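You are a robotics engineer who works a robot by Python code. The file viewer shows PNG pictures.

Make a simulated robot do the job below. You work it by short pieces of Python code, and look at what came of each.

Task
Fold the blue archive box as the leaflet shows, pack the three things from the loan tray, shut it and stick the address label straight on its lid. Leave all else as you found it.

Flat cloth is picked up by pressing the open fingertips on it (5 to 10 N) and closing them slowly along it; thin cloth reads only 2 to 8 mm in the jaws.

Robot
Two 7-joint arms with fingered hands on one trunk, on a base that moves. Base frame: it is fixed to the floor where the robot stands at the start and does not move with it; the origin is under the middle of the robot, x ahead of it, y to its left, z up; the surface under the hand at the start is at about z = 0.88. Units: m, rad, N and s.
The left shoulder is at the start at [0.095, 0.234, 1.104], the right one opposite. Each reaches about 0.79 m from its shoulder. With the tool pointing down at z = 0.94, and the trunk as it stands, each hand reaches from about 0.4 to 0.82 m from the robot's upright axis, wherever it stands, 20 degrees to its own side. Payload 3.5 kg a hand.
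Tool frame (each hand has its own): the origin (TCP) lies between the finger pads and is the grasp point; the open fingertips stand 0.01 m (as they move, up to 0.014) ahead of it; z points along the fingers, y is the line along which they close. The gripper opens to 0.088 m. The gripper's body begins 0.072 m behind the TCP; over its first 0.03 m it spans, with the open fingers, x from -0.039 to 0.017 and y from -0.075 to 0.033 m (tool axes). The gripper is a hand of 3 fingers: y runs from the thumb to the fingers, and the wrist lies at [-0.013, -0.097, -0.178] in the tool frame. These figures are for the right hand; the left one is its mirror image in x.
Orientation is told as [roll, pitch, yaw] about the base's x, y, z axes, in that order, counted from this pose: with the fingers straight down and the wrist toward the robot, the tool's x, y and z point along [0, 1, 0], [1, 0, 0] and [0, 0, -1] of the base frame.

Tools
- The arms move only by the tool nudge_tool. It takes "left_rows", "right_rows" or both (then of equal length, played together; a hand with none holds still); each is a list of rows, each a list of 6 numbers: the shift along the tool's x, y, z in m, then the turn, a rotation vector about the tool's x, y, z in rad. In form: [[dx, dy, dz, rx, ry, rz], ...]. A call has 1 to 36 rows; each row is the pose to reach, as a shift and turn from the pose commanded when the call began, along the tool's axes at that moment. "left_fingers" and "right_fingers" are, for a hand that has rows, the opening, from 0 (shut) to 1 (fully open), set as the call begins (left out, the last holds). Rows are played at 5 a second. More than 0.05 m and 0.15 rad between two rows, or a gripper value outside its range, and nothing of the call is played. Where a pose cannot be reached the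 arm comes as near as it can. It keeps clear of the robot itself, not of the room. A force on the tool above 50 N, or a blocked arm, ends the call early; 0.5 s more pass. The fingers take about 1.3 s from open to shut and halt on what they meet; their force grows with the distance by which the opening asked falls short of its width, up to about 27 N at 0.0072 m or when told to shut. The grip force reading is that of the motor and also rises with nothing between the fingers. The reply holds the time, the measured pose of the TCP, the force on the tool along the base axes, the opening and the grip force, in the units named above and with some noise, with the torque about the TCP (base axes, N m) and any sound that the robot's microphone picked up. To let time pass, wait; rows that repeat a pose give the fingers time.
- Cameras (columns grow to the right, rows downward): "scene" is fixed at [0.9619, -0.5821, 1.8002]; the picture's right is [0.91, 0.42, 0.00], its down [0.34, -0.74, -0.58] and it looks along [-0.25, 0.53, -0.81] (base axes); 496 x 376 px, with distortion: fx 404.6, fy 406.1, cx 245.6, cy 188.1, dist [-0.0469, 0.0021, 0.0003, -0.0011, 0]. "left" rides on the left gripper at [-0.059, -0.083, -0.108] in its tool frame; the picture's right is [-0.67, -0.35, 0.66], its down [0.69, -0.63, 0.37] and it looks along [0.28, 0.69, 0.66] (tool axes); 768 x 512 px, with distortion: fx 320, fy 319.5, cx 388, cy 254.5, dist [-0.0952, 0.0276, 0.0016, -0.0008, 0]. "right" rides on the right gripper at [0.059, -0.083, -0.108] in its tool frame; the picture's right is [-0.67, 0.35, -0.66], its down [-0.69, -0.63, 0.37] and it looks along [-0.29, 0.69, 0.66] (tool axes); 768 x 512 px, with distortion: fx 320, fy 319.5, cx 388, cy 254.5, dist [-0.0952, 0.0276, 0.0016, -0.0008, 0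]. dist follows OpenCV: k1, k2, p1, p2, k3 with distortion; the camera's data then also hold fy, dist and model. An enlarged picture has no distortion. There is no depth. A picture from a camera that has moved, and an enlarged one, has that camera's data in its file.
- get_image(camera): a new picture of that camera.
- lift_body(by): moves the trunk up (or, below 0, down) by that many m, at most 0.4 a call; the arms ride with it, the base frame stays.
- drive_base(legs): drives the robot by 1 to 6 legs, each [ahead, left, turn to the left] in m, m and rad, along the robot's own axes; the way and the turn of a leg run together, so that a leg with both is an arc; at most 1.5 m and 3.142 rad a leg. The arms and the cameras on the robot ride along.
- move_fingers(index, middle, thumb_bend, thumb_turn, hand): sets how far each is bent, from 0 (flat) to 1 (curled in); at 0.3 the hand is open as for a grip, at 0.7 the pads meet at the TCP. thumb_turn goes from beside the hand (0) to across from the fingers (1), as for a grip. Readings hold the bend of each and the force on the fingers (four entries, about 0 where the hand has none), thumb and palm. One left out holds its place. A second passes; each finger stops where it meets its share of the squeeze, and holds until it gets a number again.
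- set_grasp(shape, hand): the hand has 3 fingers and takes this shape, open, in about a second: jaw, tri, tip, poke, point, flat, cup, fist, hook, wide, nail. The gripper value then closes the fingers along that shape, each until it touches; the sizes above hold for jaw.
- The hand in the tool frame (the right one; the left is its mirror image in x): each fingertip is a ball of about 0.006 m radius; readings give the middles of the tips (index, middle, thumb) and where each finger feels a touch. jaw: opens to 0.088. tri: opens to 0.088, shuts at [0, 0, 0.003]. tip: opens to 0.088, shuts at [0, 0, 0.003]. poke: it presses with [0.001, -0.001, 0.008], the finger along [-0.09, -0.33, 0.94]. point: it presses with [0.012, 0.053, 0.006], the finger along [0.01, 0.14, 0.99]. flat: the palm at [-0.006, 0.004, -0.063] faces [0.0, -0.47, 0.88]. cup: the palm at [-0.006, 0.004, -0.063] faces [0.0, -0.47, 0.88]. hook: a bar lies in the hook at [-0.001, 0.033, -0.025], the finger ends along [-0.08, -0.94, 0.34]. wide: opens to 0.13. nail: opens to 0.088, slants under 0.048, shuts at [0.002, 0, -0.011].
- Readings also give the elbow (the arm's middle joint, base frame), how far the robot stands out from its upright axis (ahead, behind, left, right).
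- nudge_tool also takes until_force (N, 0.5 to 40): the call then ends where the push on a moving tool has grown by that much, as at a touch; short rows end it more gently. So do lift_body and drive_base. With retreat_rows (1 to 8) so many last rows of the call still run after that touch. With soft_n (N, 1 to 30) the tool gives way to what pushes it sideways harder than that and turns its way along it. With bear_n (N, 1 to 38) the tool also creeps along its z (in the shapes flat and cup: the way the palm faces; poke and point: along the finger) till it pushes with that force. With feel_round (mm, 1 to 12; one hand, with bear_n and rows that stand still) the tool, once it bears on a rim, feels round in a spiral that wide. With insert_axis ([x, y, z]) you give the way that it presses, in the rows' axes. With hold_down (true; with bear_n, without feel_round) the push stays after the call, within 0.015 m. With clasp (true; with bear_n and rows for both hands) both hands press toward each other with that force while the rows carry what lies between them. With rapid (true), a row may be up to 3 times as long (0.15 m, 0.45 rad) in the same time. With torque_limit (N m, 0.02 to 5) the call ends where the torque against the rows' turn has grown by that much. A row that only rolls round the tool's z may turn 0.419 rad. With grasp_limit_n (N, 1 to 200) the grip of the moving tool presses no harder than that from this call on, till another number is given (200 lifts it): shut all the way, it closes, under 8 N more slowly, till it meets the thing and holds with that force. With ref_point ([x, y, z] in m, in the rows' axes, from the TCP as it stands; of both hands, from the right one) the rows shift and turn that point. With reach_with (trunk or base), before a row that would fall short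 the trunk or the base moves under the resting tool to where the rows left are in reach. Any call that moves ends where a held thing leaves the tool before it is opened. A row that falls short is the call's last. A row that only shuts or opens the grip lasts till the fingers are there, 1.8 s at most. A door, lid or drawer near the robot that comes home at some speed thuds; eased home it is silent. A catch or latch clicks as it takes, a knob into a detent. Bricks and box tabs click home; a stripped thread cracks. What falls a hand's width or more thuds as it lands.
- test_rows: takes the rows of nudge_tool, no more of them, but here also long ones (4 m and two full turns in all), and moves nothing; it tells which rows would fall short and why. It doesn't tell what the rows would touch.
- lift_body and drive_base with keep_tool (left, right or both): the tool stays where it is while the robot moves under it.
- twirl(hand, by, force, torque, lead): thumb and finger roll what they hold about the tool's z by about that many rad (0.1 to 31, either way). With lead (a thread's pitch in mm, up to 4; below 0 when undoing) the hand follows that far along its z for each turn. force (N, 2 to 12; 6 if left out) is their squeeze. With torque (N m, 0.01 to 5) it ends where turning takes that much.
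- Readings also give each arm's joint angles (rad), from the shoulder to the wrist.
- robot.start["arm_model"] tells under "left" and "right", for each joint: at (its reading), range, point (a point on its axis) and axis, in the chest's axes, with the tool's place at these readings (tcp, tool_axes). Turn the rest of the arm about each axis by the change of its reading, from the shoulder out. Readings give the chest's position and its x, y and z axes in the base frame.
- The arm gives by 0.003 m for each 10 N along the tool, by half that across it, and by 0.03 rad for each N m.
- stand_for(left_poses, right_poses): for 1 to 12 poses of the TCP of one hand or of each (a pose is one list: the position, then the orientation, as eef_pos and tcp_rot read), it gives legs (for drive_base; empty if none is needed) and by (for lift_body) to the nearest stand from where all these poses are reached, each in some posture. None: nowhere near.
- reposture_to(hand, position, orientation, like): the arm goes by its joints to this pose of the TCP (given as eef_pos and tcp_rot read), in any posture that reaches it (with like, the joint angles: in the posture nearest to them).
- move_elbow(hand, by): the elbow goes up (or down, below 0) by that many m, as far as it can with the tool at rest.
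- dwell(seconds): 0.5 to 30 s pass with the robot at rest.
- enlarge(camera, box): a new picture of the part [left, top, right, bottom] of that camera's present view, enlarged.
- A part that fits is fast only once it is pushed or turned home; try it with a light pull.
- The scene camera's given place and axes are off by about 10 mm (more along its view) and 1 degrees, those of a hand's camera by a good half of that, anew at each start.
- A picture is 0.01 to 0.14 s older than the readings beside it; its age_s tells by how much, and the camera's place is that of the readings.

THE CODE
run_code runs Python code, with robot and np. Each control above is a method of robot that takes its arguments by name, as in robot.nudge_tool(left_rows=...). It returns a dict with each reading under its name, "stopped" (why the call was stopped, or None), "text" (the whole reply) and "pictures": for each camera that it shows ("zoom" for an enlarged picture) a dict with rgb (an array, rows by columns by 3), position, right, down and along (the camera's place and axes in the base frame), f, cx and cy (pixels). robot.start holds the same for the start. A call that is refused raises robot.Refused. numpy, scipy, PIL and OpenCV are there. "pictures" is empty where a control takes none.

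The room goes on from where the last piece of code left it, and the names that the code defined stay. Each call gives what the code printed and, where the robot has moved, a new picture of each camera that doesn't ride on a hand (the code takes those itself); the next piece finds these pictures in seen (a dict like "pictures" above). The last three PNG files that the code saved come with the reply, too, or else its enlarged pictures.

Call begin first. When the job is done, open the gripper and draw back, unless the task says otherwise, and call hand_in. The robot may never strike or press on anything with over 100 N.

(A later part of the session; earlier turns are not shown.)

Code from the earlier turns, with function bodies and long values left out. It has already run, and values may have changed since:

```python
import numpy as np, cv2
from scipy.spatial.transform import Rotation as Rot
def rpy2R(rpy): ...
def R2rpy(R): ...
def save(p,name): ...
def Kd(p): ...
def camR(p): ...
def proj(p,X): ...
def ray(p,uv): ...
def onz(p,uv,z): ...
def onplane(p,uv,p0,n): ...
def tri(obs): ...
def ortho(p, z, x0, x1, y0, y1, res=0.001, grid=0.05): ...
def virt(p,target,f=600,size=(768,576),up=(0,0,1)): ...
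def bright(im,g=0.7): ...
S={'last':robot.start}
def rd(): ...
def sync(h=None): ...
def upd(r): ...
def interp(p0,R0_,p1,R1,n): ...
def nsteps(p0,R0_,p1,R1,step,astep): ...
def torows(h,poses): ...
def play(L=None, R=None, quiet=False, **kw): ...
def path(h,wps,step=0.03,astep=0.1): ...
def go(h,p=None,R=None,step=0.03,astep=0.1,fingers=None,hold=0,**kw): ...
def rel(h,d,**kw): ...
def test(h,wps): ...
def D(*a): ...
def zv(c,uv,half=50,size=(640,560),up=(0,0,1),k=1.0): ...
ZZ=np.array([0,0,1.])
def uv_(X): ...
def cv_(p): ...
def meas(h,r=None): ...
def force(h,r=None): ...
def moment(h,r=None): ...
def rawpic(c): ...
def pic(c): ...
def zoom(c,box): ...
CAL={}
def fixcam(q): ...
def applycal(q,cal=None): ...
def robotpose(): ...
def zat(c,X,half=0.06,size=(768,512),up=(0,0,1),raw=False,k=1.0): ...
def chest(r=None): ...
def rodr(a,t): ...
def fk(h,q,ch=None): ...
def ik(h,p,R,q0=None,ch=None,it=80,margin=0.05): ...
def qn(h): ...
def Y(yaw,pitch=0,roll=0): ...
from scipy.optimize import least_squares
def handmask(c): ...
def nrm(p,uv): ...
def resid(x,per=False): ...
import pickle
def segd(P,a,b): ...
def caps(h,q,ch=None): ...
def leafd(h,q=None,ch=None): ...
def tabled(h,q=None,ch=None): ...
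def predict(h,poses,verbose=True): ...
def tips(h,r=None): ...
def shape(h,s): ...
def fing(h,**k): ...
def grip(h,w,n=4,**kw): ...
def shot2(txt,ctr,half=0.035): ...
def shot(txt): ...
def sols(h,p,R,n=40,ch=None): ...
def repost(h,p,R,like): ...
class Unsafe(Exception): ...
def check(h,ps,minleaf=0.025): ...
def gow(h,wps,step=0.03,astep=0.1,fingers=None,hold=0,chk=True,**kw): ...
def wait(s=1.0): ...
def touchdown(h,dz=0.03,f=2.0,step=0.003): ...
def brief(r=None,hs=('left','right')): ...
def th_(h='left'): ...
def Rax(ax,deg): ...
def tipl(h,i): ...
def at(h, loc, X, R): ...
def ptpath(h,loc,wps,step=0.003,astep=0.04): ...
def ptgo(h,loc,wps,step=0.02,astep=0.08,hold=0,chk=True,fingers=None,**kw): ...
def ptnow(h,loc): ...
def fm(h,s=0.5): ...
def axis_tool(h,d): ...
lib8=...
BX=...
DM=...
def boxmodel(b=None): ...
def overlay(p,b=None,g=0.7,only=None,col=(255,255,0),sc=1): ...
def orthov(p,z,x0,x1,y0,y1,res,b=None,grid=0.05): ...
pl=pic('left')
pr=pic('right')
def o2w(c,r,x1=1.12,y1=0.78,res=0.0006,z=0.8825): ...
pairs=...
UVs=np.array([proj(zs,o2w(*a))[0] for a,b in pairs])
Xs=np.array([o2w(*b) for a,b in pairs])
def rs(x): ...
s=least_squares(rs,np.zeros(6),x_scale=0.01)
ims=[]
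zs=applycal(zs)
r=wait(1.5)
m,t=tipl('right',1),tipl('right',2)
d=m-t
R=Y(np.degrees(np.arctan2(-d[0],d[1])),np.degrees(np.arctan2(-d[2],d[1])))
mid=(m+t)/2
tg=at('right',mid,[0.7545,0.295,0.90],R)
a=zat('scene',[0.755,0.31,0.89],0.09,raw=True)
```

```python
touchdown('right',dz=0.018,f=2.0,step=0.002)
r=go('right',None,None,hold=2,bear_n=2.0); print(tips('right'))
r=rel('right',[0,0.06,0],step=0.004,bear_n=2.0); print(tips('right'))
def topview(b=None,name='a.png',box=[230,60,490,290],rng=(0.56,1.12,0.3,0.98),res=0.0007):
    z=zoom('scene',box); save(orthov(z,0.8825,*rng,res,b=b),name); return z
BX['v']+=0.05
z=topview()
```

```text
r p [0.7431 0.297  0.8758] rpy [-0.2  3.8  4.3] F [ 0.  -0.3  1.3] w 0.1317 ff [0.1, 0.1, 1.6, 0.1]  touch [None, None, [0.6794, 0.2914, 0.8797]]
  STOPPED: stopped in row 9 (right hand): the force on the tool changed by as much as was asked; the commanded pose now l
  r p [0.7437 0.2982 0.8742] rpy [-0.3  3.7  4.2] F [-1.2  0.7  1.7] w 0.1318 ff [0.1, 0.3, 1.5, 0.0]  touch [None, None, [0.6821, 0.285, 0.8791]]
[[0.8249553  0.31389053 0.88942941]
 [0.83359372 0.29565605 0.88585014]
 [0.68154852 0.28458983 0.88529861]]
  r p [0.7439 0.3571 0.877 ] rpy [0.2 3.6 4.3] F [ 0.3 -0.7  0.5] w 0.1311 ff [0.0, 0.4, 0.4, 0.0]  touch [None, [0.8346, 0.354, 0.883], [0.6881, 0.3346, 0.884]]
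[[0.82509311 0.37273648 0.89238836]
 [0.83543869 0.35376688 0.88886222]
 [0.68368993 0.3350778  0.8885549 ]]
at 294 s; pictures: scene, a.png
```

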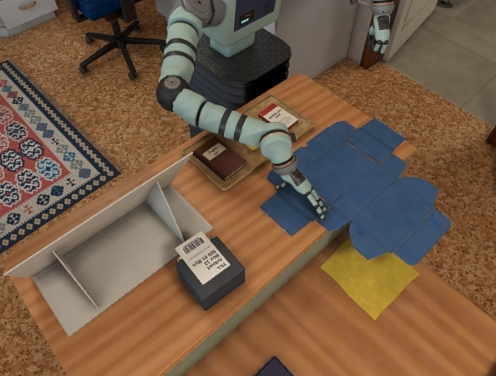

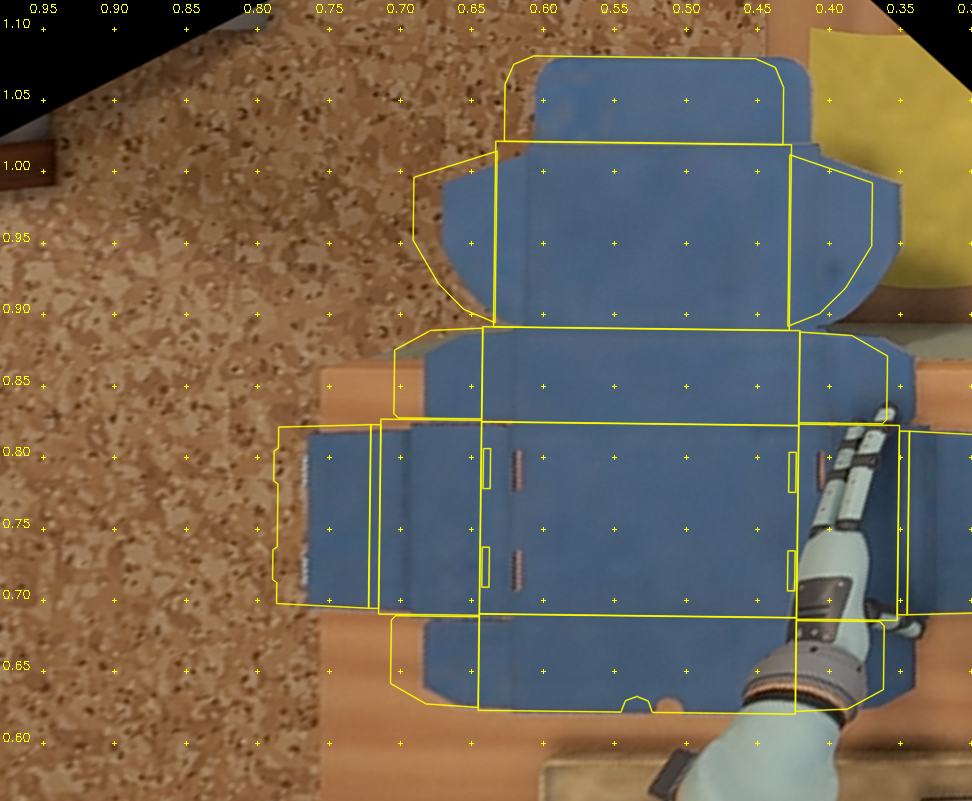

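```python
BX.update(u=0.756,v=0.512,yaw=-0.3)
rel('right',[0,0,0.03],quiet=True)
shape('right','jaw'); grip('right',1.0,n=6,quiet=True); print(S['last']['right_fingertips'])
R=Y(0,10,-8); ix=tipl('right',0)
ptgo('right',ix,[([0.832,0.322,0.905],R)],quiet=True); print(tips('right'),leafd('right'))
touchdown('right',dz=0.025,f=2.0,step=0.002)
r=go('right',None,None,hold=2,bear_n=4.0); print(tips('right'))
r=rel('right',[0,0.06,0],step=0.004,bear_n=4.0,insert_axis=axis_tool('right',[0,0,-1])); print(tips('right'))
BX['v']+=0.05
z=topview()
```

```text
r p [0.7424 0.3576 0.8906] rpy [0.2 3.6 4.3] F [ 0.3  0.3 -0.5] w 0.1326 ff [0.0, 0.0, 0.0, 0.0] 
  STOPPED: stopped in row 1 (right hand): the held thing left the tool; the commanded pose is now the measured one
[[0.0045, 0.0487, 0.0016], [-0.0088, 0.0489, 0.0039], [0.0001, -0.0498, 0.0]]
[[0.83320999 0.32153841 0.9056341 ]
 [0.83453923 0.30796189 0.9051132 ]
 [0.7365985  0.31741179 0.92495665]] (0.102, 'fore')
  r p [0.7837 0.3179 0.8982] rpy [-8.1 10.  -0. ] F [0.7 0.3 1.7] w 0.0866 ff [0.0, 0.1, 0.0, 0.1] 
  STOPPED: stopped in row 12 (right hand): the force on the tool changed by as much as was asked; the commanded pose now 
  r p [0.7853 0.3162 0.8972] rpy [-8.1  9.7 -0.1] F [ 0.6 -0.1  5.8] w 0.0865 ff [0.0, 5.1, 0.0, 0.0]  touch [None, [0.8357, 0.309, 0.8808], None]
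[[0.83296545 0.32039408 0.88681971]
 [0.83423477 0.30704265 0.88720474]
 [0.73623568 0.3163642  0.90556224]]
  r p [0.7837 0.3764 0.8967] rpy [-8.3  9.7 -0.2] F [-0.1 -0.9  3.3] w 0.0867 ff [0.4, 3.3, 0.1, 0.0]  touch [[0.8308, 0.3851, 0.8825], [0.8346, 0.3694, 0.8796], None]
[[0.83222798 0.38069099 0.88571052]
 [0.8321935  0.36591506 0.88695975]
 [0.7345791  0.37662226 0.90506205]]
at 306 s; pictures: scene, a.png
```

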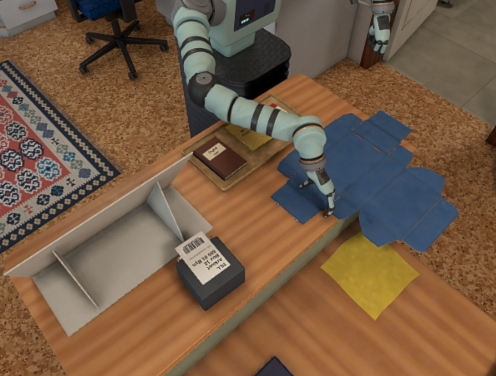

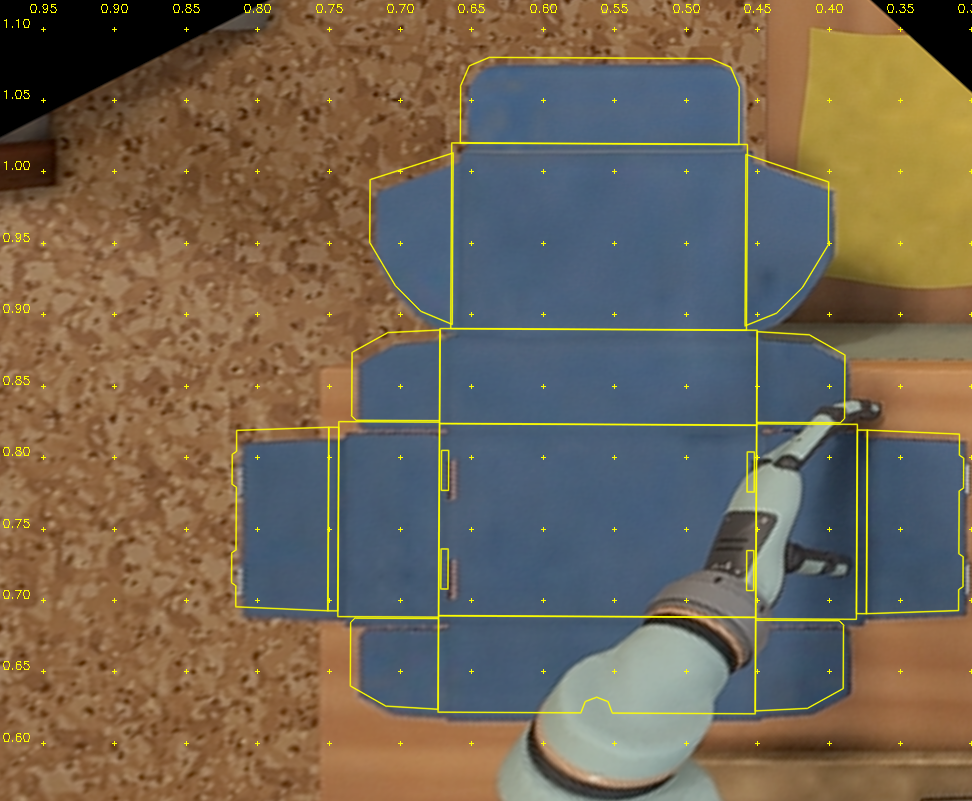

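```python
r=rel('right',[0.006,0.06,0],step=0.004,bear_n=4.0,insert_axis=axis_tool('right',[0,0,-1])); print(tips('right'))
BX.update(u=0.752,v=0.618,yaw=0)
z=topview(box=[250,50,496,290])
```

```text
r p [0.7887 0.4374 0.8964] rpy [-8.1  9.7 -0.2] F [-0.  -1.7  4.6] w 0.0854 ff [4.0, 0.4, 0.1, 0.1]  touch [[0.8319, 0.4435, 0.8786], [0.8392, 0.4292, 0.8789], None]
[[0.82921381 0.44046618 0.88420525]
 [0.83719662 0.4269366  0.88663942]
 [0.7395857  0.43764093 0.90476224]]
at 310 s; pictures: scene, a.png
```

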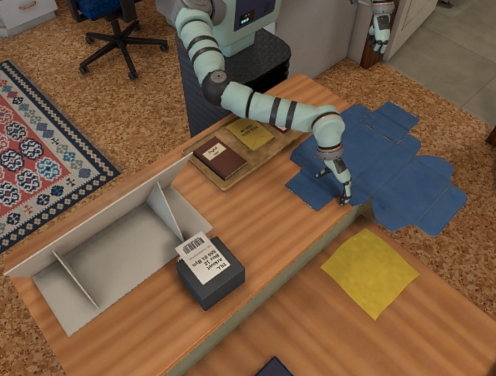

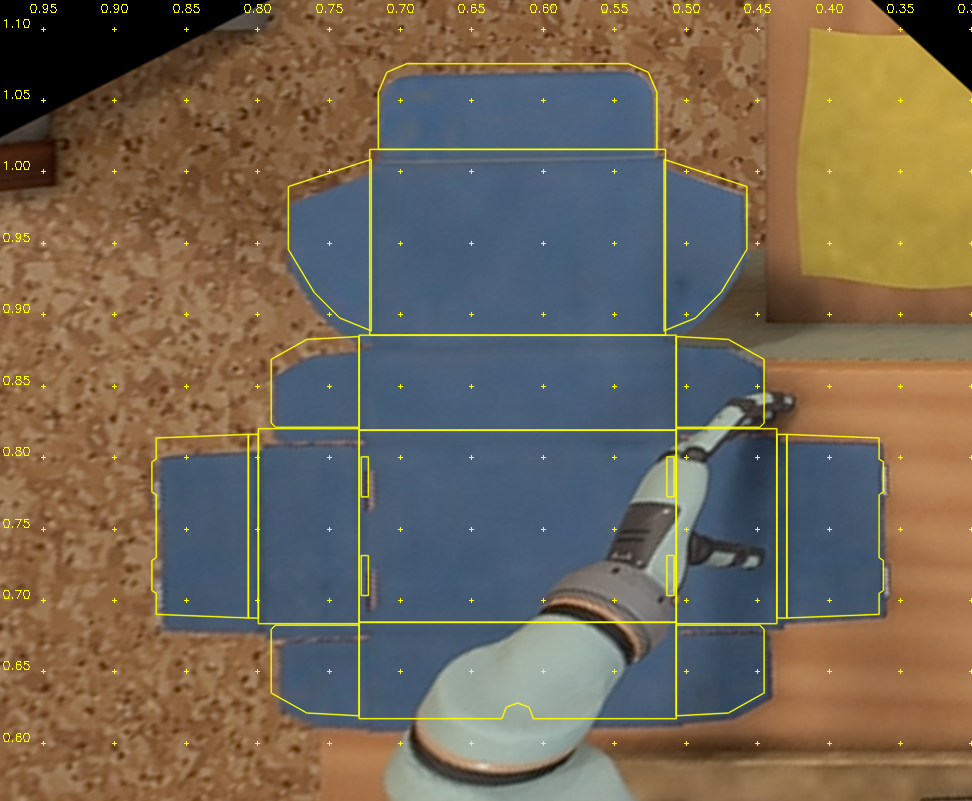

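```python
rel('right',[0,-0.008,0.012],quiet=True)
grip('right',1.0,quiet=True); ix=tipl('right',0); print(ix)
ptgo('right',ix,[([0.833,0.430,0.897],Y(0,10,-8))],quiet=True)
touchdown('right',dz=0.02,f=2.0,step=0.002)
r=go('right',None,None,hold=2,bear_n=3.5,quiet=True)
r=rel('right',[0.008,0.064,0],step=0.004,bear_n=3.5,insert_axis=axis_tool('right',[0,0,-1])); print(tips('right'))
BX.update(u=0.745,v=0.668,yaw=1)
z=topview(box=[250,50,496,290])
```

```text
[0.0046 0.049  0.0014]
  r p [0.7869 0.426  0.8984] rpy [-8.1 10.1 -0. ] F [0. 0. 0.] w 0.0876 ff [0.1, 0.0, 0.0, 0.0] 
  STOPPED: stopped in row 7 (right hand): the force on the tool changed by as much as was asked; the commanded pose now l
  r p [0.794  0.4887 0.8978] rpy [-8.2  9.9 -0.2] F [-0.9 -1.3  3.5] w 0.0872 ff [0.8, 2.2, 0.1, 0.0]  touch [[0.8413, 0.4984, 0.883], [0.8438, 0.4819, 0.8811], None]
[[0.84001372 0.49313408 0.88546057]
 [0.84335602 0.47923907 0.88741449]
 [0.74496678 0.4889859  0.90630939]]
at 319 s; pictures: scene, a.png
```

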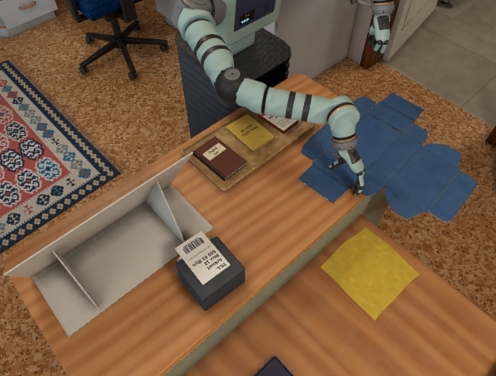

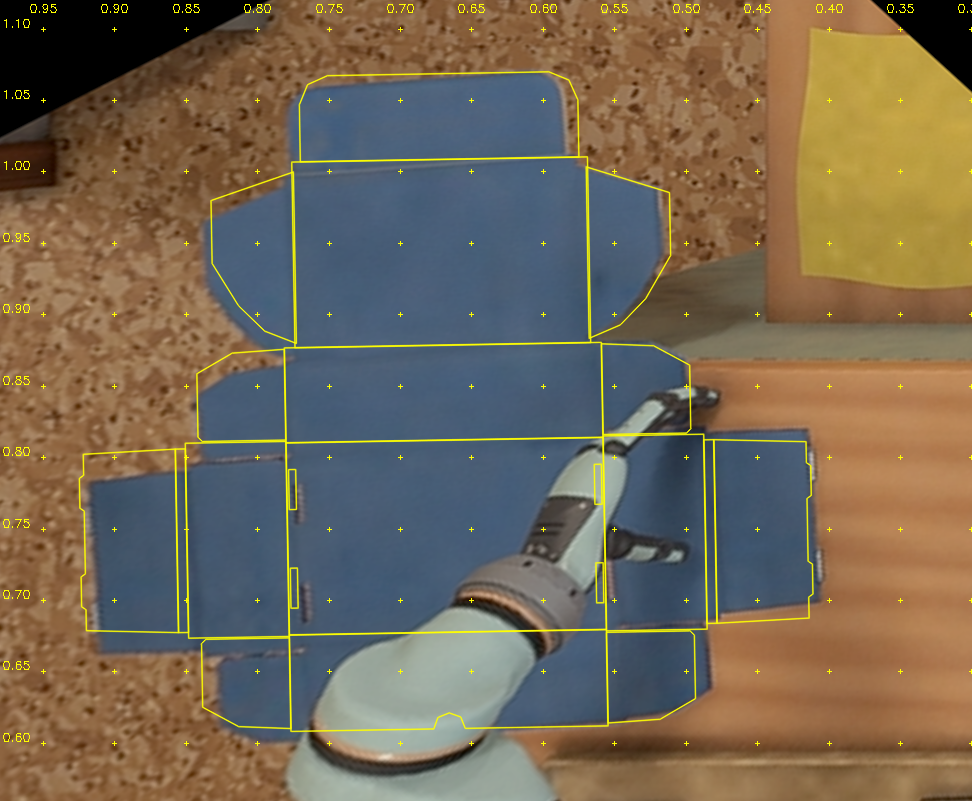

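```python
rel('right',[0,-0.005,0.04],quiet=True)
go('right',[0.72,0.60,0.98],Y(50,0),quiet=True)
go('left',[0.60,0.84,1.02],Y(-20,10),quiet=True)
BX.update(u=0.741,v=0.662,yaw=4)
pl=pic('left'); pr=pic('right')
save(orthov(pl,0.8825,0.55,0.92,0.45,0.95,0.0005),'a.png')
save(orthov(pr,0.8825,0.55,0.92,0.45,0.95,0.0005),'b.png')
```

```text
at 324 s; pictures: scene, a.png, b.png
```

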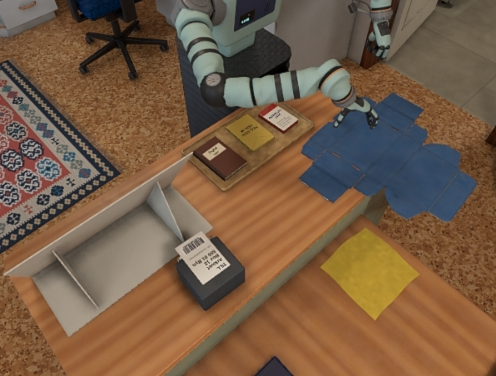

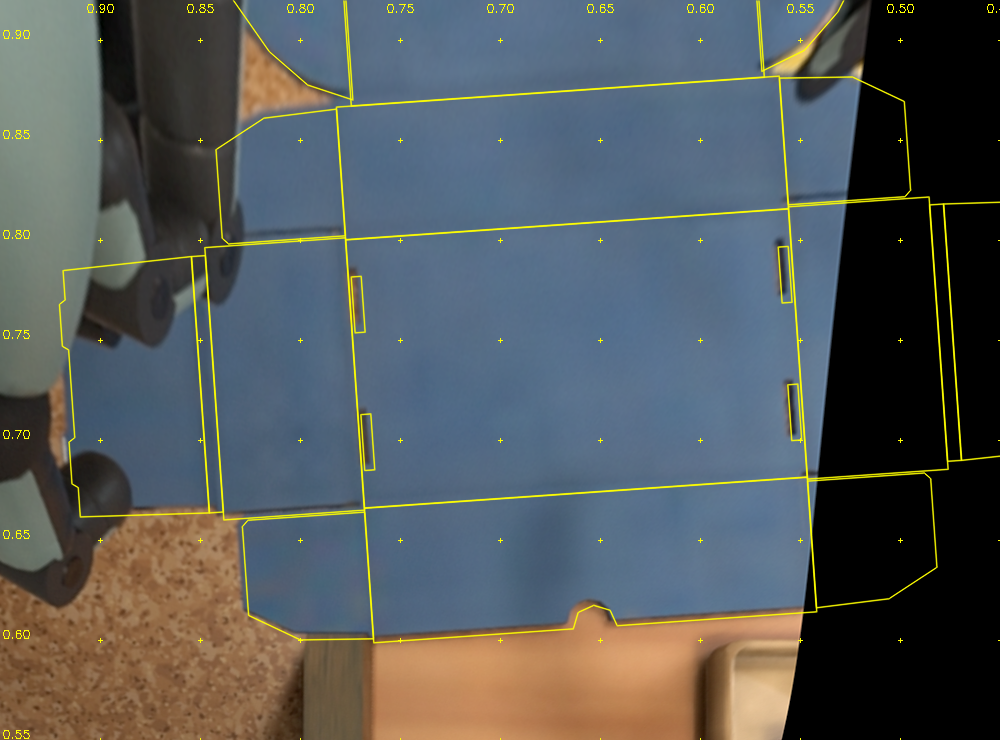

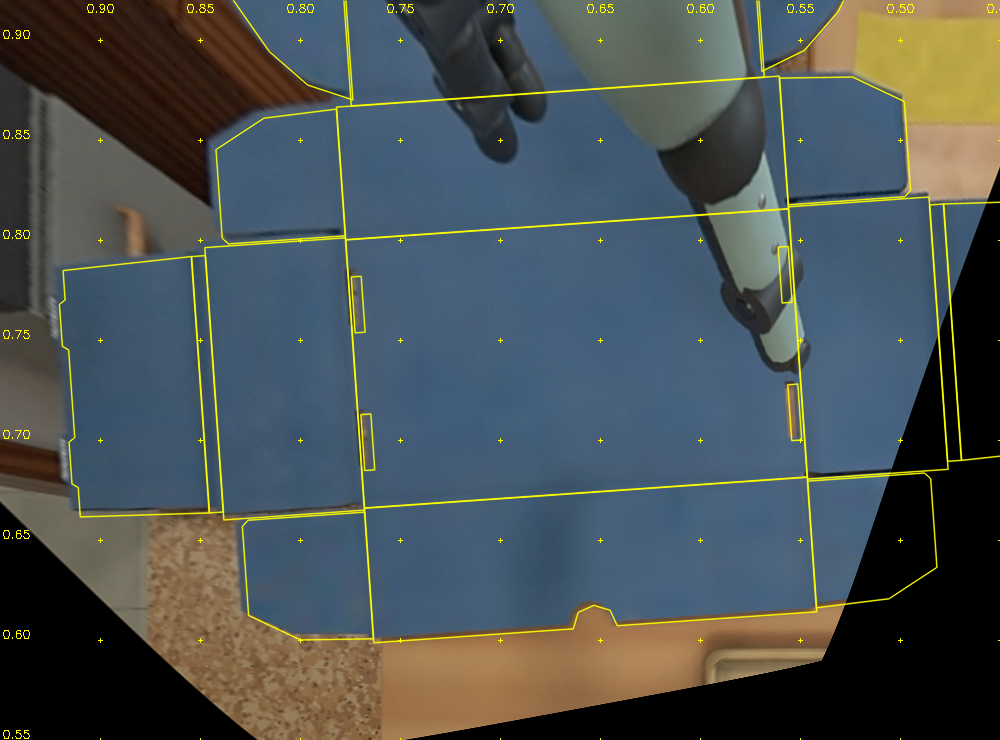

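```python
BX.update(u=0.743,v=0.6635,yaw=4)
def Bx(x,y,z):
    a=np.radians(BX['yaw']); return np.array([BX['u']+x*np.cos(a)-y*np.sin(a),BX['v']+x*np.sin(a)+y*np.cos(a),z])
def toB(X):
    X=np.array(X,float); a=np.radians(BX['yaw']); d=X-[BX['u'],BX['v'],0]
    return np.stack([d[...,0]*np.cos(a)+d[...,1]*np.sin(a),-d[...,0]*np.sin(a)+d[...,1]*np.cos(a),d[...,2]],-1).round(4)
def BY(yaw,pitch=0,roll=0): return Y(yaw+BX['yaw'],pitch,roll)
grip('right',1.0,quiet=True)
go('right',Bx(0.0,-0.025,0.905),BY(72,-2),quiet=True); print(S['last']['right_joint angles'])
touchdown('right')
r=go('right',None,None,hold=4,bear_n=16,hold_down=True); print(toB(tips('right')))
tl=tipl('left',2); print(S['last']['left_fingertips'])
RL=BY(0,-12)
ptgo('left',tl,[(Bx(-0.15,0.125,0.93),RL),(Bx(-0.15,0.125,0.869),RL)],step=0.01,until_force=4)
print(toB(tips('left')))
ptgo('left',tl,[(Bx(-0.123,0.124,0.869),RL)],step=0.003,until_force=3)
print(toB(tips('left')))
save(overlay(pic('left')),'a.png'); save(overlay(pic('right')),'b.png')
```

```text
[1.306, 0.497, -0.789, 0.941, 1.967, -1.401, -0.433]
  r p [0.7434 0.6401 0.8918] rpy [ 0.4 -1.9 76.4] F [-0.   0.5  1.2] w 0.087 ff [0.1, 0.1, 1.3, 0.0]  touch [None, None, [0.7318, 0.5905, 0.8826]]
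  STOPPED: stopped in row 6 (right hand): the force on the tool changed by as much as was asked; the commanded pose now l
  r p [0.7437 0.6386 0.892 ] rpy [ 0.2 -2.  76.3] F [ 0.7 -3.2 17.1] w 0.081 ff [0.0, 7.4, 9.9, 0.0]  touch [None, [0.7652, 0.6877, 0.8852], [0.7291, 0.5862, 0.8858]]
[[ 0.0086  0.0219  0.8901]
 [ 0.0229  0.0208  0.8895]
 [-0.0168 -0.0727  0.8891]]
[[-0.0047, -0.0045, -0.0492], [0.0069, -0.0023, -0.0389], [-0.0006, -0.0219, -0.0122]]
  l p [0.607  0.7788 0.8635] rpy [ -0.2 -12.1   3.6] F [ 0.5 -0.1  0.5] w 0.0262 ff [0.0, 0.4, 0.1, 0.0]  touch [None, [0.6045, 0.7868, 0.8823], None]
[[-0.1424  0.1201  0.9107]
 [-0.138   0.1316  0.901 ]
 [-0.1516  0.1241  0.8708]]
  l p [0.6336 0.779  0.8639] rpy [ -0.2 -12.1   3.6] F [-0.6 -0.4  0. ] w 0.0262 ff [0.0, 0.1, 0.0, 0.1] 
[[-0.1158  0.1184  0.9111]
 [-0.1114  0.13    0.9014]
 [-0.125   0.1224  0.8712]]
at 340 s; pictures: scene, a.png, b.png
```

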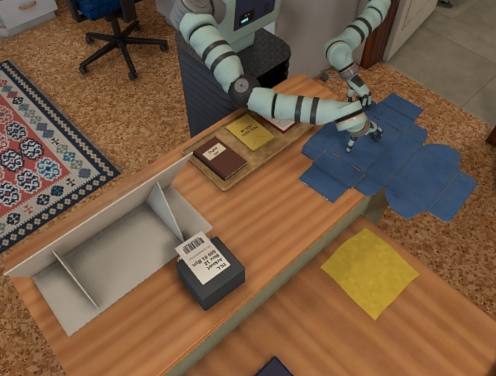

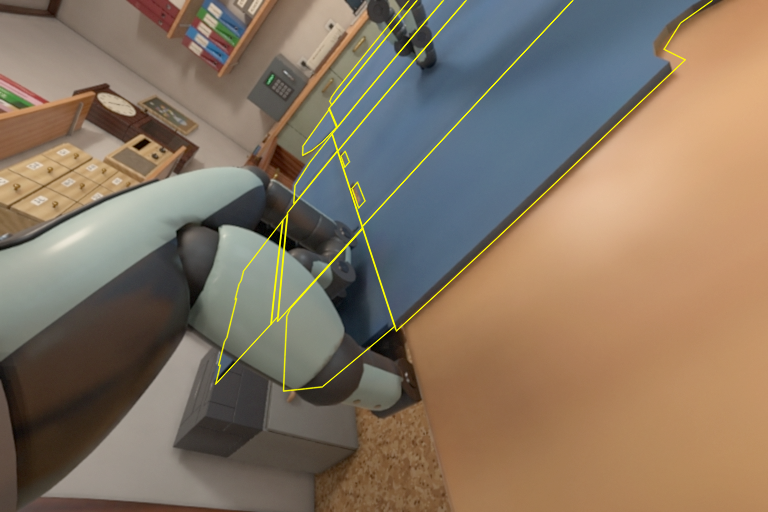

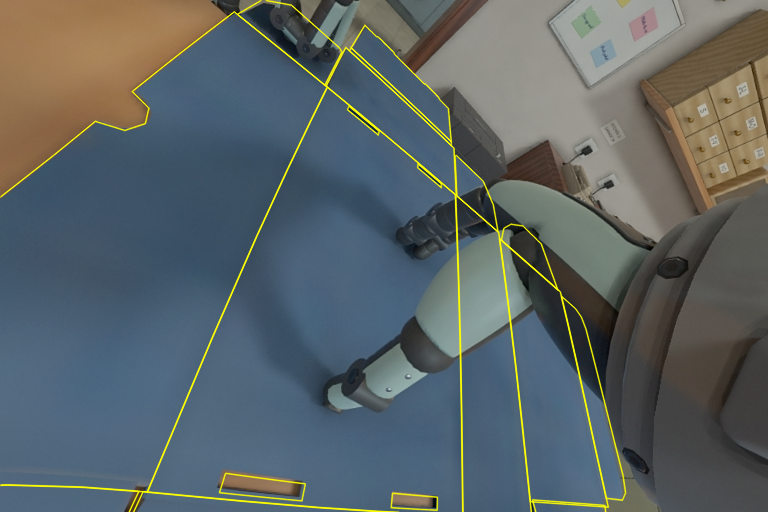

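```python
BX['z']=0.883
def arcF(th,y,rho=0.057,off=0.009):
    t=np.radians(th); return Bx(-0.0672-rho*np.cos(t)-off*np.sin(t),y,0.883+rho*np.sin(t)-off*np.cos(t))
def rep(h,i=2):
    F=force(h); print('tip',toB(tips(h)[i]),'F',F.round(1),'ff',[S['last'][h+'_finger forces'][k] for k in (0,1,4)], S['last']['stopped'] or '')
for th_d in (5,12,20,28):
    ptgo('left',tl,[(arcF(th_d,0.123),None)],step=0.002,hold=2,quiet=True); print(th_d,end=' '); rep('left')
ptgo('left',tl,[(arcF(28,0.085),None)],step=0.004,hold=2,quiet=True); rep('left')
for th_d in (35,42,50):
    ptgo('left',tl,[(arcF(th_d,0.08),None)],step=0.002,hold=2,quiet=True); print(th_d,end=' '); rep('left')
brief(hs=('right',))
BX['F']=50
save(overlay(pic('left')),'a.png'); save(overlay(pic('right')),'b.png')
```

```text
5 tip [-0.1262  0.121   0.8784] F [-0.6 -0.1 -1. ] ff [0.0, 0.0, 1.2] 
12 tip [-0.1266  0.1215  0.8853] F [ 0.4  1.2 -2.6] ff [0.0, 0.0, 2.6] 
20 tip [-0.1263  0.1191  0.8937] F [ 1.1  0.8 -4.2] ff [0.0, 0.0, 3.9] 
28 tip [-0.1247  0.1201  0.9015] F [ 0.8 -0.1 -5.3] ff [0.0, 0.0, 4.6] 
tip [-0.1245  0.0843  0.9001] F [-2.   1.8 -4. ] ff [0.0, 0.0, 3.9] 
35 tip [-0.1238  0.0782  0.9077] F [-2.5  2.3 -4.3] ff [0.1, 0.1, 4.3] 
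42 tip [-0.1201  0.0786  0.9124] F [-2.3  2.3 -3.8] ff [0.0, 0.0, 4.4] 
50 tip [-0.115   0.0796  0.9199] F [-1.4  2.1 -2.9] ff [0.0, 0.1, 3.6] 
  r p [0.7432 0.6382 0.8906] rpy [ 0.2 -1.9 76.4] F [ 0.2 -2.2 17.4] w 0.0792 ff [0.0, 6.9, 10.0, 0.0]  touch [None, [0.7639, 0.6881, 0.8819], [0.7273, 0.5848, 0.8824]]
at 356 s; pictures: scene, a.png, b.png
```

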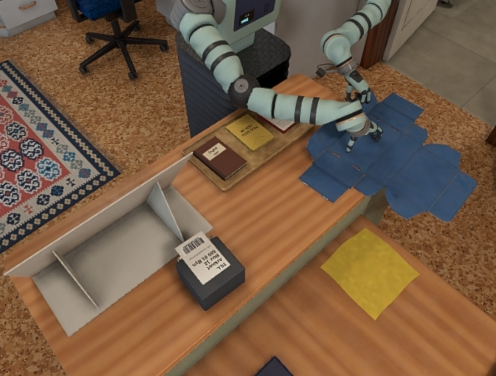

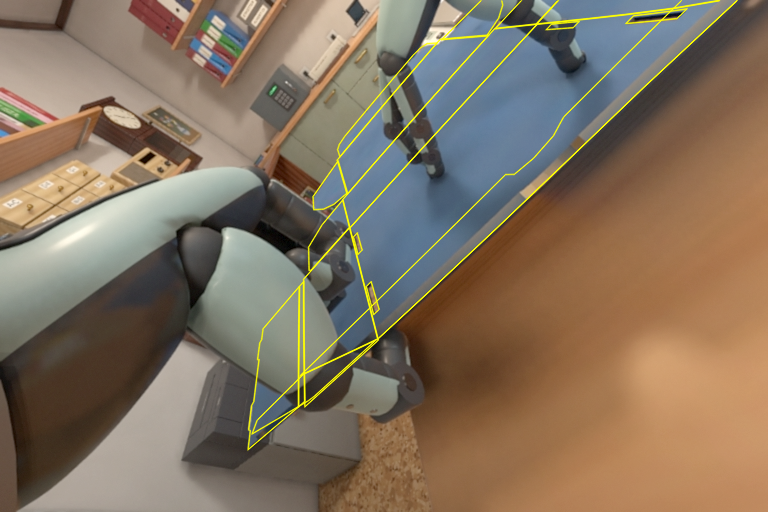

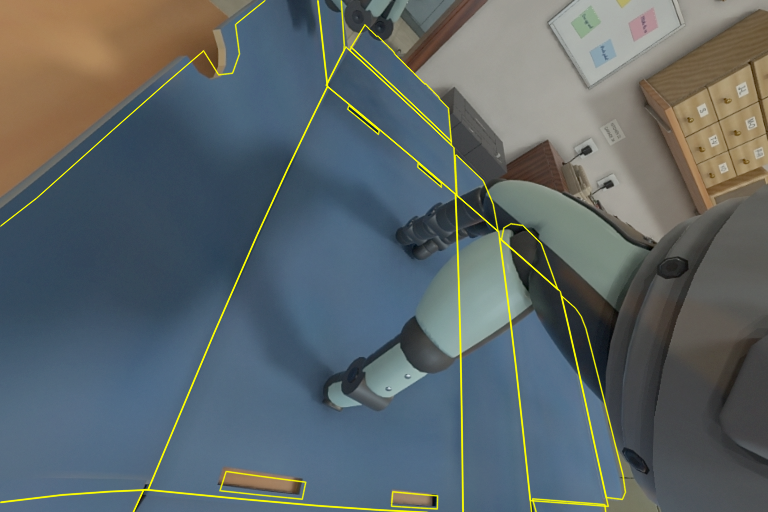

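```python
sync('right')
r=go('right',None,BY(72,-0.7),hold=4,bear_n=22,hold_down=True)
ptgo('left',tl,[(arcF(55,0.062),None)],step=0.003,hold=2,quiet=True); rep('left')
for th_d in (65,75,85,95):
    ptgo('left',tl,[(arcF(th_d,0.062),None)],step=0.002,hold=2,quiet=True); print(th_d,end=' '); rep('left')
brief(hs=('right',))
BX['F']=90
save(overlay(pic('left')),'a.png'); save(overlay(pic('right')),'b.png')
```

```text
r p [0.743  0.6385 0.8903] rpy [-0.  -1.6 75.9] F [-0.7 -3.7 22.6] w 0.0787 ff [0.0, 13.3, 8.7, 0.1]  touch [None, [0.7633, 0.6885, 0.8826], [0.7274, 0.5879, 0.8826]]
tip [-0.1126  0.0608  0.9252] F [-3.   1.8 -2.8] ff [0.0, 0.0, 3.3] 
65 tip [-0.1054  0.0614  0.9316] F [-3.5  1.3 -2.2] ff [0.1, 0.0, 3.6] 
75 tip [-0.0961  0.0608  0.9352] F [-3.7  0.7 -1.1] ff [0.1, 0.0, 3.7] 
85 tip [-0.0859  0.0601  0.9397] F [-3.5 -0.1 -1.8] ff [0.1, 0.1, 3.7] 
95 tip [-0.0767  0.0596  0.9417] F [-4.1  2.1 -1.3] ff [0.1, 0.0, 3.6] 
  r p [0.7437 0.6389 0.8901] rpy [-0.2 -1.5 76. ] F [ 1.5 -2.5 22.1] w 0.0775 ff [0.0, 12.9, 8.5, 0.0]  touch [None, [0.7641, 0.6877, 0.8824], [0.7283, 0.5881, 0.8832]]
at 369 s; pictures: scene, a.png, b.png
```

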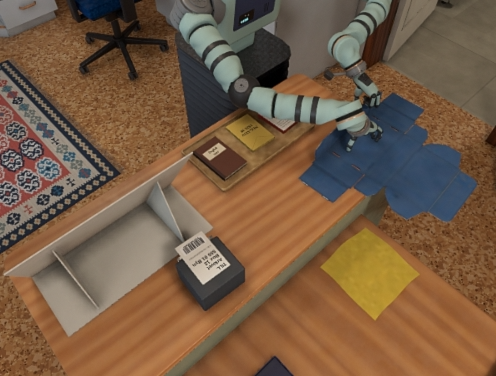

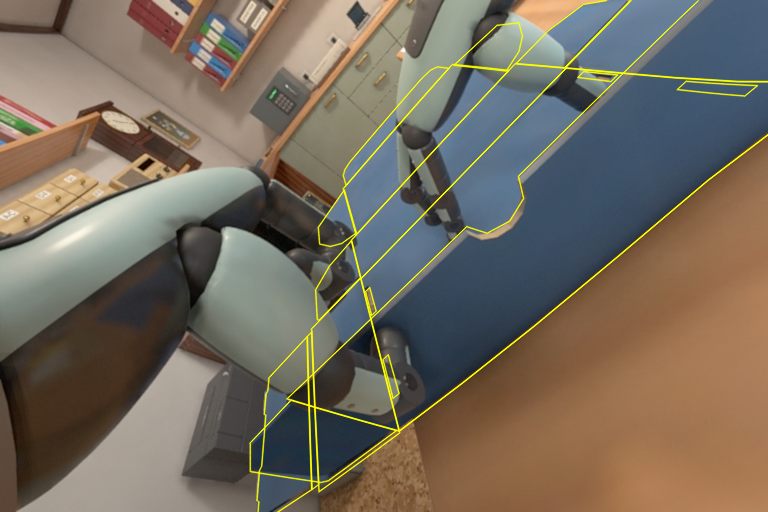

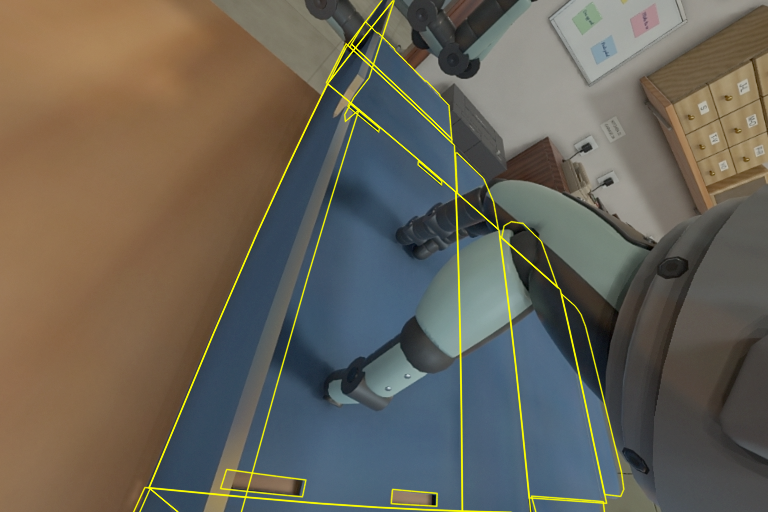

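```python
for th_d in (105,113,120):
    ptgo('left',tl,[(arcF(th_d,0.062),None)],step=0.002,hold=2,quiet=True); print(th_d,end=' '); rep('left')
BX['F']=112
save(overlay(pic('right')),'a.png')
for th_d in (112,104,96,88,75):
    ptgo('left',tl,[(arcF(th_d,0.062),None)],step=0.002,hold=2,quiet=True); print(th_d,end=' '); rep('left')
wait(3)
BX['F']=90
save(overlay(pic('right')),'b.png')
```

```text
105 tip [-0.0661  0.0594  0.9417] F [-3.3  0.3 -0.6] ff [0.0, 0.1, 3.0] 
113 tip [-0.0583  0.0593  0.9408] F [-3.8  0.6  0.3] ff [0.0, 0.1, 3.2] 
120 tip [-0.0518  0.0596  0.9396] F [-2.6  0.3  0.8] ff [0.0, 0.0, 3.1] 
112 tip [-0.0581  0.0585  0.9399] F [-2.7 -0.9 -0.5] ff [0.0, 0.0, 1.8] 
104 tip [-0.0665  0.06    0.9435] F [-1.3 -0.7  0.5] ff [0.0, 0.0, 1.5] 
96 tip [-0.0739  0.06    0.9409] F [-1.8  0.6 -0.7] ff [0.1, 0.0, 1.0] 
88 tip [-0.0815  0.0599  0.9409] F [-0.3 -0.1 -1.1] ff [0.0, 0.1, 0.2] 
75 tip [-0.0921  0.0604  0.9368] F [ 0.7 -0.4  0.9] ff [0.0, 0.0, 0.1]
at 387 s; pictures: scene, a.png, b.png
```

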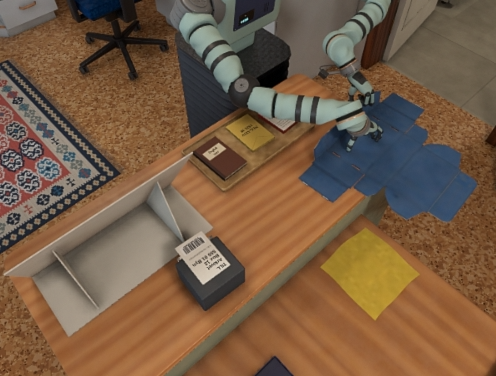

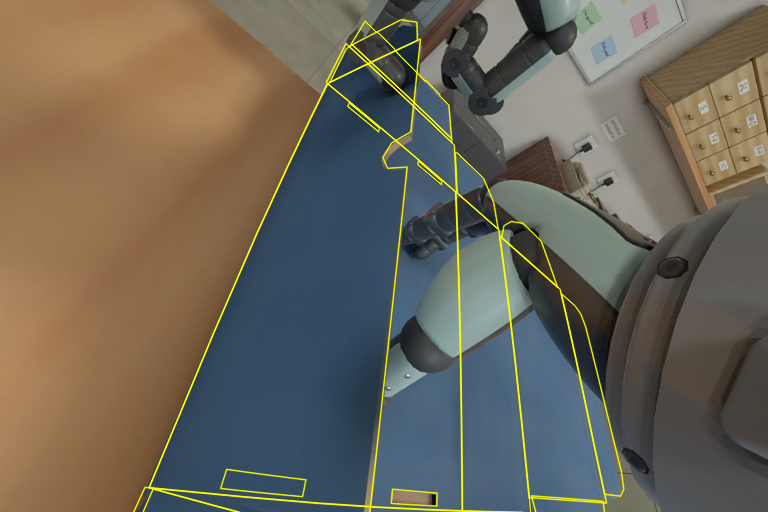

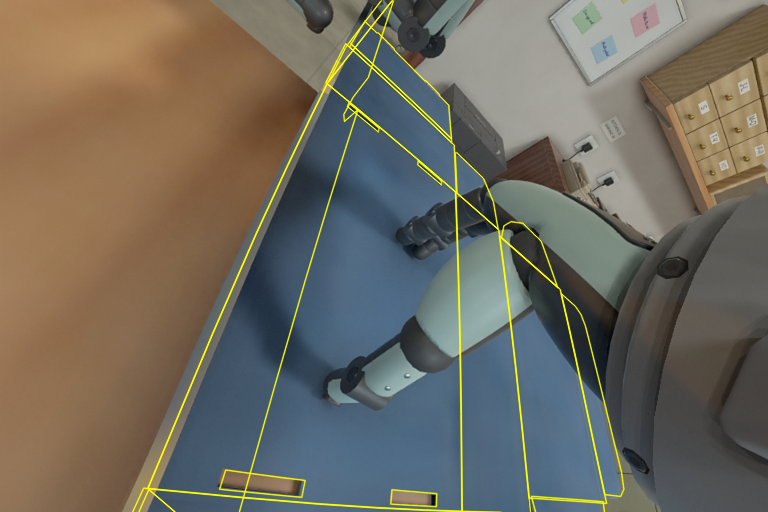

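```python
def angfit(p,key,panel,i,j,uv,rng=(-30,200)):
    best=[]
    for a in np.arange(rng[0],rng[1],0.5):
        b=dict(BX); b[key]=a; P=boxmodel(b)[panel]
        q=proj(p,np.linspace(P[i],P[j],60)); best.append((np.linalg.norm(q-np.array(uv),axis=1).min() if 0 else min(segd(np.array([[uv[0],uv[1],0.]]),np.r_[q[k],0],np.r_[q[k+1],0]) for k in range(0,59,1)),a))
    return min(best)
pr=pic('right')
def edgeang(p,uv,c,ax,e0,e1,rad):
    # angle of a point at radius rad about the axis (c,ax) seen at pixel uv; e0: direction at angle 0, e1: at 90
    o=p['position']-c; v=ray(p,uv)[0]; o2=np.array([o@e0,o@e1]); v2=np.array([v@e0,v@e1])
    A=v2@v2; B=2*o2@v2; Cc=o2@o2-rad*rad; disc=B*B-4*A*Cc
    if disc<0: return None
    out=[]
    for t in ((-B-np.sqrt(disc))/(2*A),(-B+np.sqrt(disc))/(2*A)):
        q=o2+t*v2; out.append((round(float(np.degrees(np.arctan2(q[1],q[0]))),1),round(float((o+t*v)@ax),3)))
    return out
def bdir(x,y,z=0): return Bx(x,y,z)-Bx(0,0,0)
def angF(p,uv): return edgeang(p,uv,Bx(-0.0672,0,0.8815),bdir(0,1),bdir(-1,0),ZZ,0.0675)
print('rest',angF(pr,(178,412)),angF(pr,(236,284)))
for th_d in (100,120,128,134):
    ptgo('left',tl,[(arcF(th_d,0.062),None)],step=0.003,hold=2,quiet=True); print(th_d,end=' '); rep('left')
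wait(2); rep('left')
BX['F']=126
pa=pic('right'); save(overlay(pa),'a.png')
ptgo('left',tl,[(arcF(110,0.062),None),(arcF(85,0.062),None)],step=0.003,hold=2,quiet=True); rep('left')
wait(3)
BX['F']=90
pr=pic('right'); save(overlay(pr),'b.png')
```

```text
rest [(80.5, -0.097), (-99.3, -0.087)] [(80.9, -0.077), (-100.9, -0.015)]
100 tip [-0.0692  0.0585  0.9417] F [-2.6 -0.4  0.9] ff [0.1, 0.0, 1.6] 
120 tip [-0.0496  0.0586  0.9395] F [-3.9 -0.2  0.1] ff [0.0, 0.1, 2.8] 
128 tip [-0.0442  0.0602  0.9349] F [-3.5 -0.9  1.6] ff [0.0, 0.0, 3.3] 
134 tip [-0.0389  0.0583  0.9322] F [-4.5 -0.8  2.4] ff [0.0, 0.1, 4.8] 
tip [-0.0387  0.0584  0.9321] F [-5.1  0.8  2.2] ff [0.0, 0.0, 4.6] 
tip [-0.0823  0.0591  0.9411] F [ 0.5 -0.9 -0.3] ff [0.0, 0.0, 0.1]
at 405 s; pictures: scene, a.png, b.png
```

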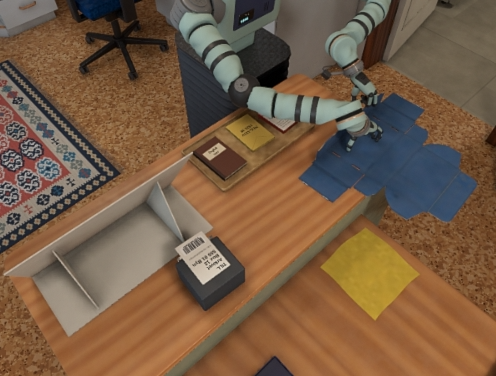

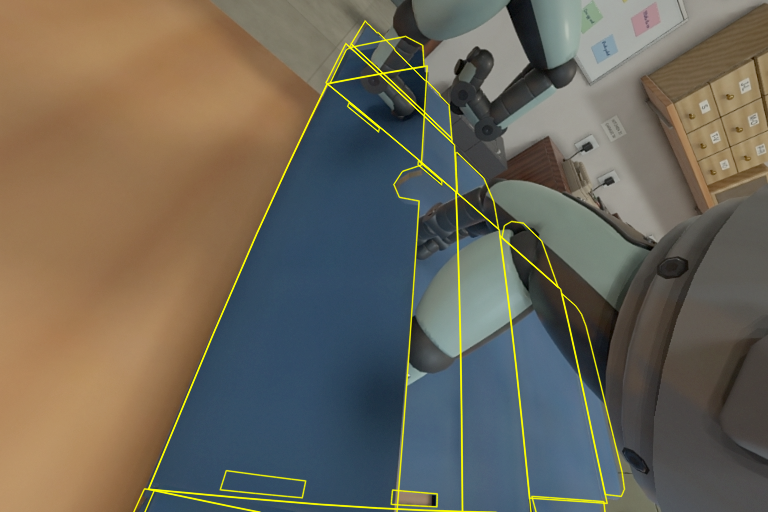

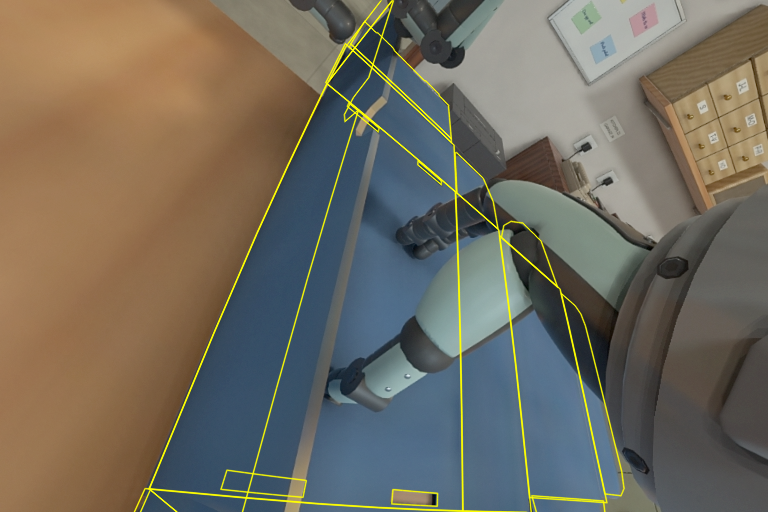

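```python
print(angF(pr,(308,430)),angF(pr,(347,260)))
ptgo('left',tl,[(Bx(-0.11,0.08,0.97),None)],quiet=True)
go('left',[0.55,0.90,1.12],Y(0,0),quiet=True)
sync('right'); rel('right',[0,0,0.10],step=0.015,quiet=True)
go('right',[0.60,0.52,1.12],Y(20,0),quiet=True)
SV=[]
for yaw,pit in ((50,5),(20,-5),(85,15)):
    try:
        go('left',[0.50,0.98,1.2],Y(yaw,pit),quiet=True); SV.append(pic('left'))
    except Unsafe as e: print(e)
go('left',[0.55,0.90,1.15],Y(0,0),quiet=True)
go('right',[0.58,0.62,1.2],Y(70,-10),quiet=True); SV.append(pic('right'))
save(np.vstack([np.hstack([bright(q['rgb']) for q in SV[:2]]),np.hstack([bright(q['rgb']) for q in SV[-2:]])]),'a.png')
save(np.hstack([bright(ortho(q,0.0,-0.3,1.9,0.5,2.3,0.003,grid=0.2)) for q in (SV[0],SV[-1])]),'b.png')
```

```text
[(96.8, -0.096), (-153.7, -0.086)] [(97.3, -0.061), (-155.3, 0.011)]
  !off right 0.0127 0.017
at 428 s; pictures: scene, a.png, b.png
```

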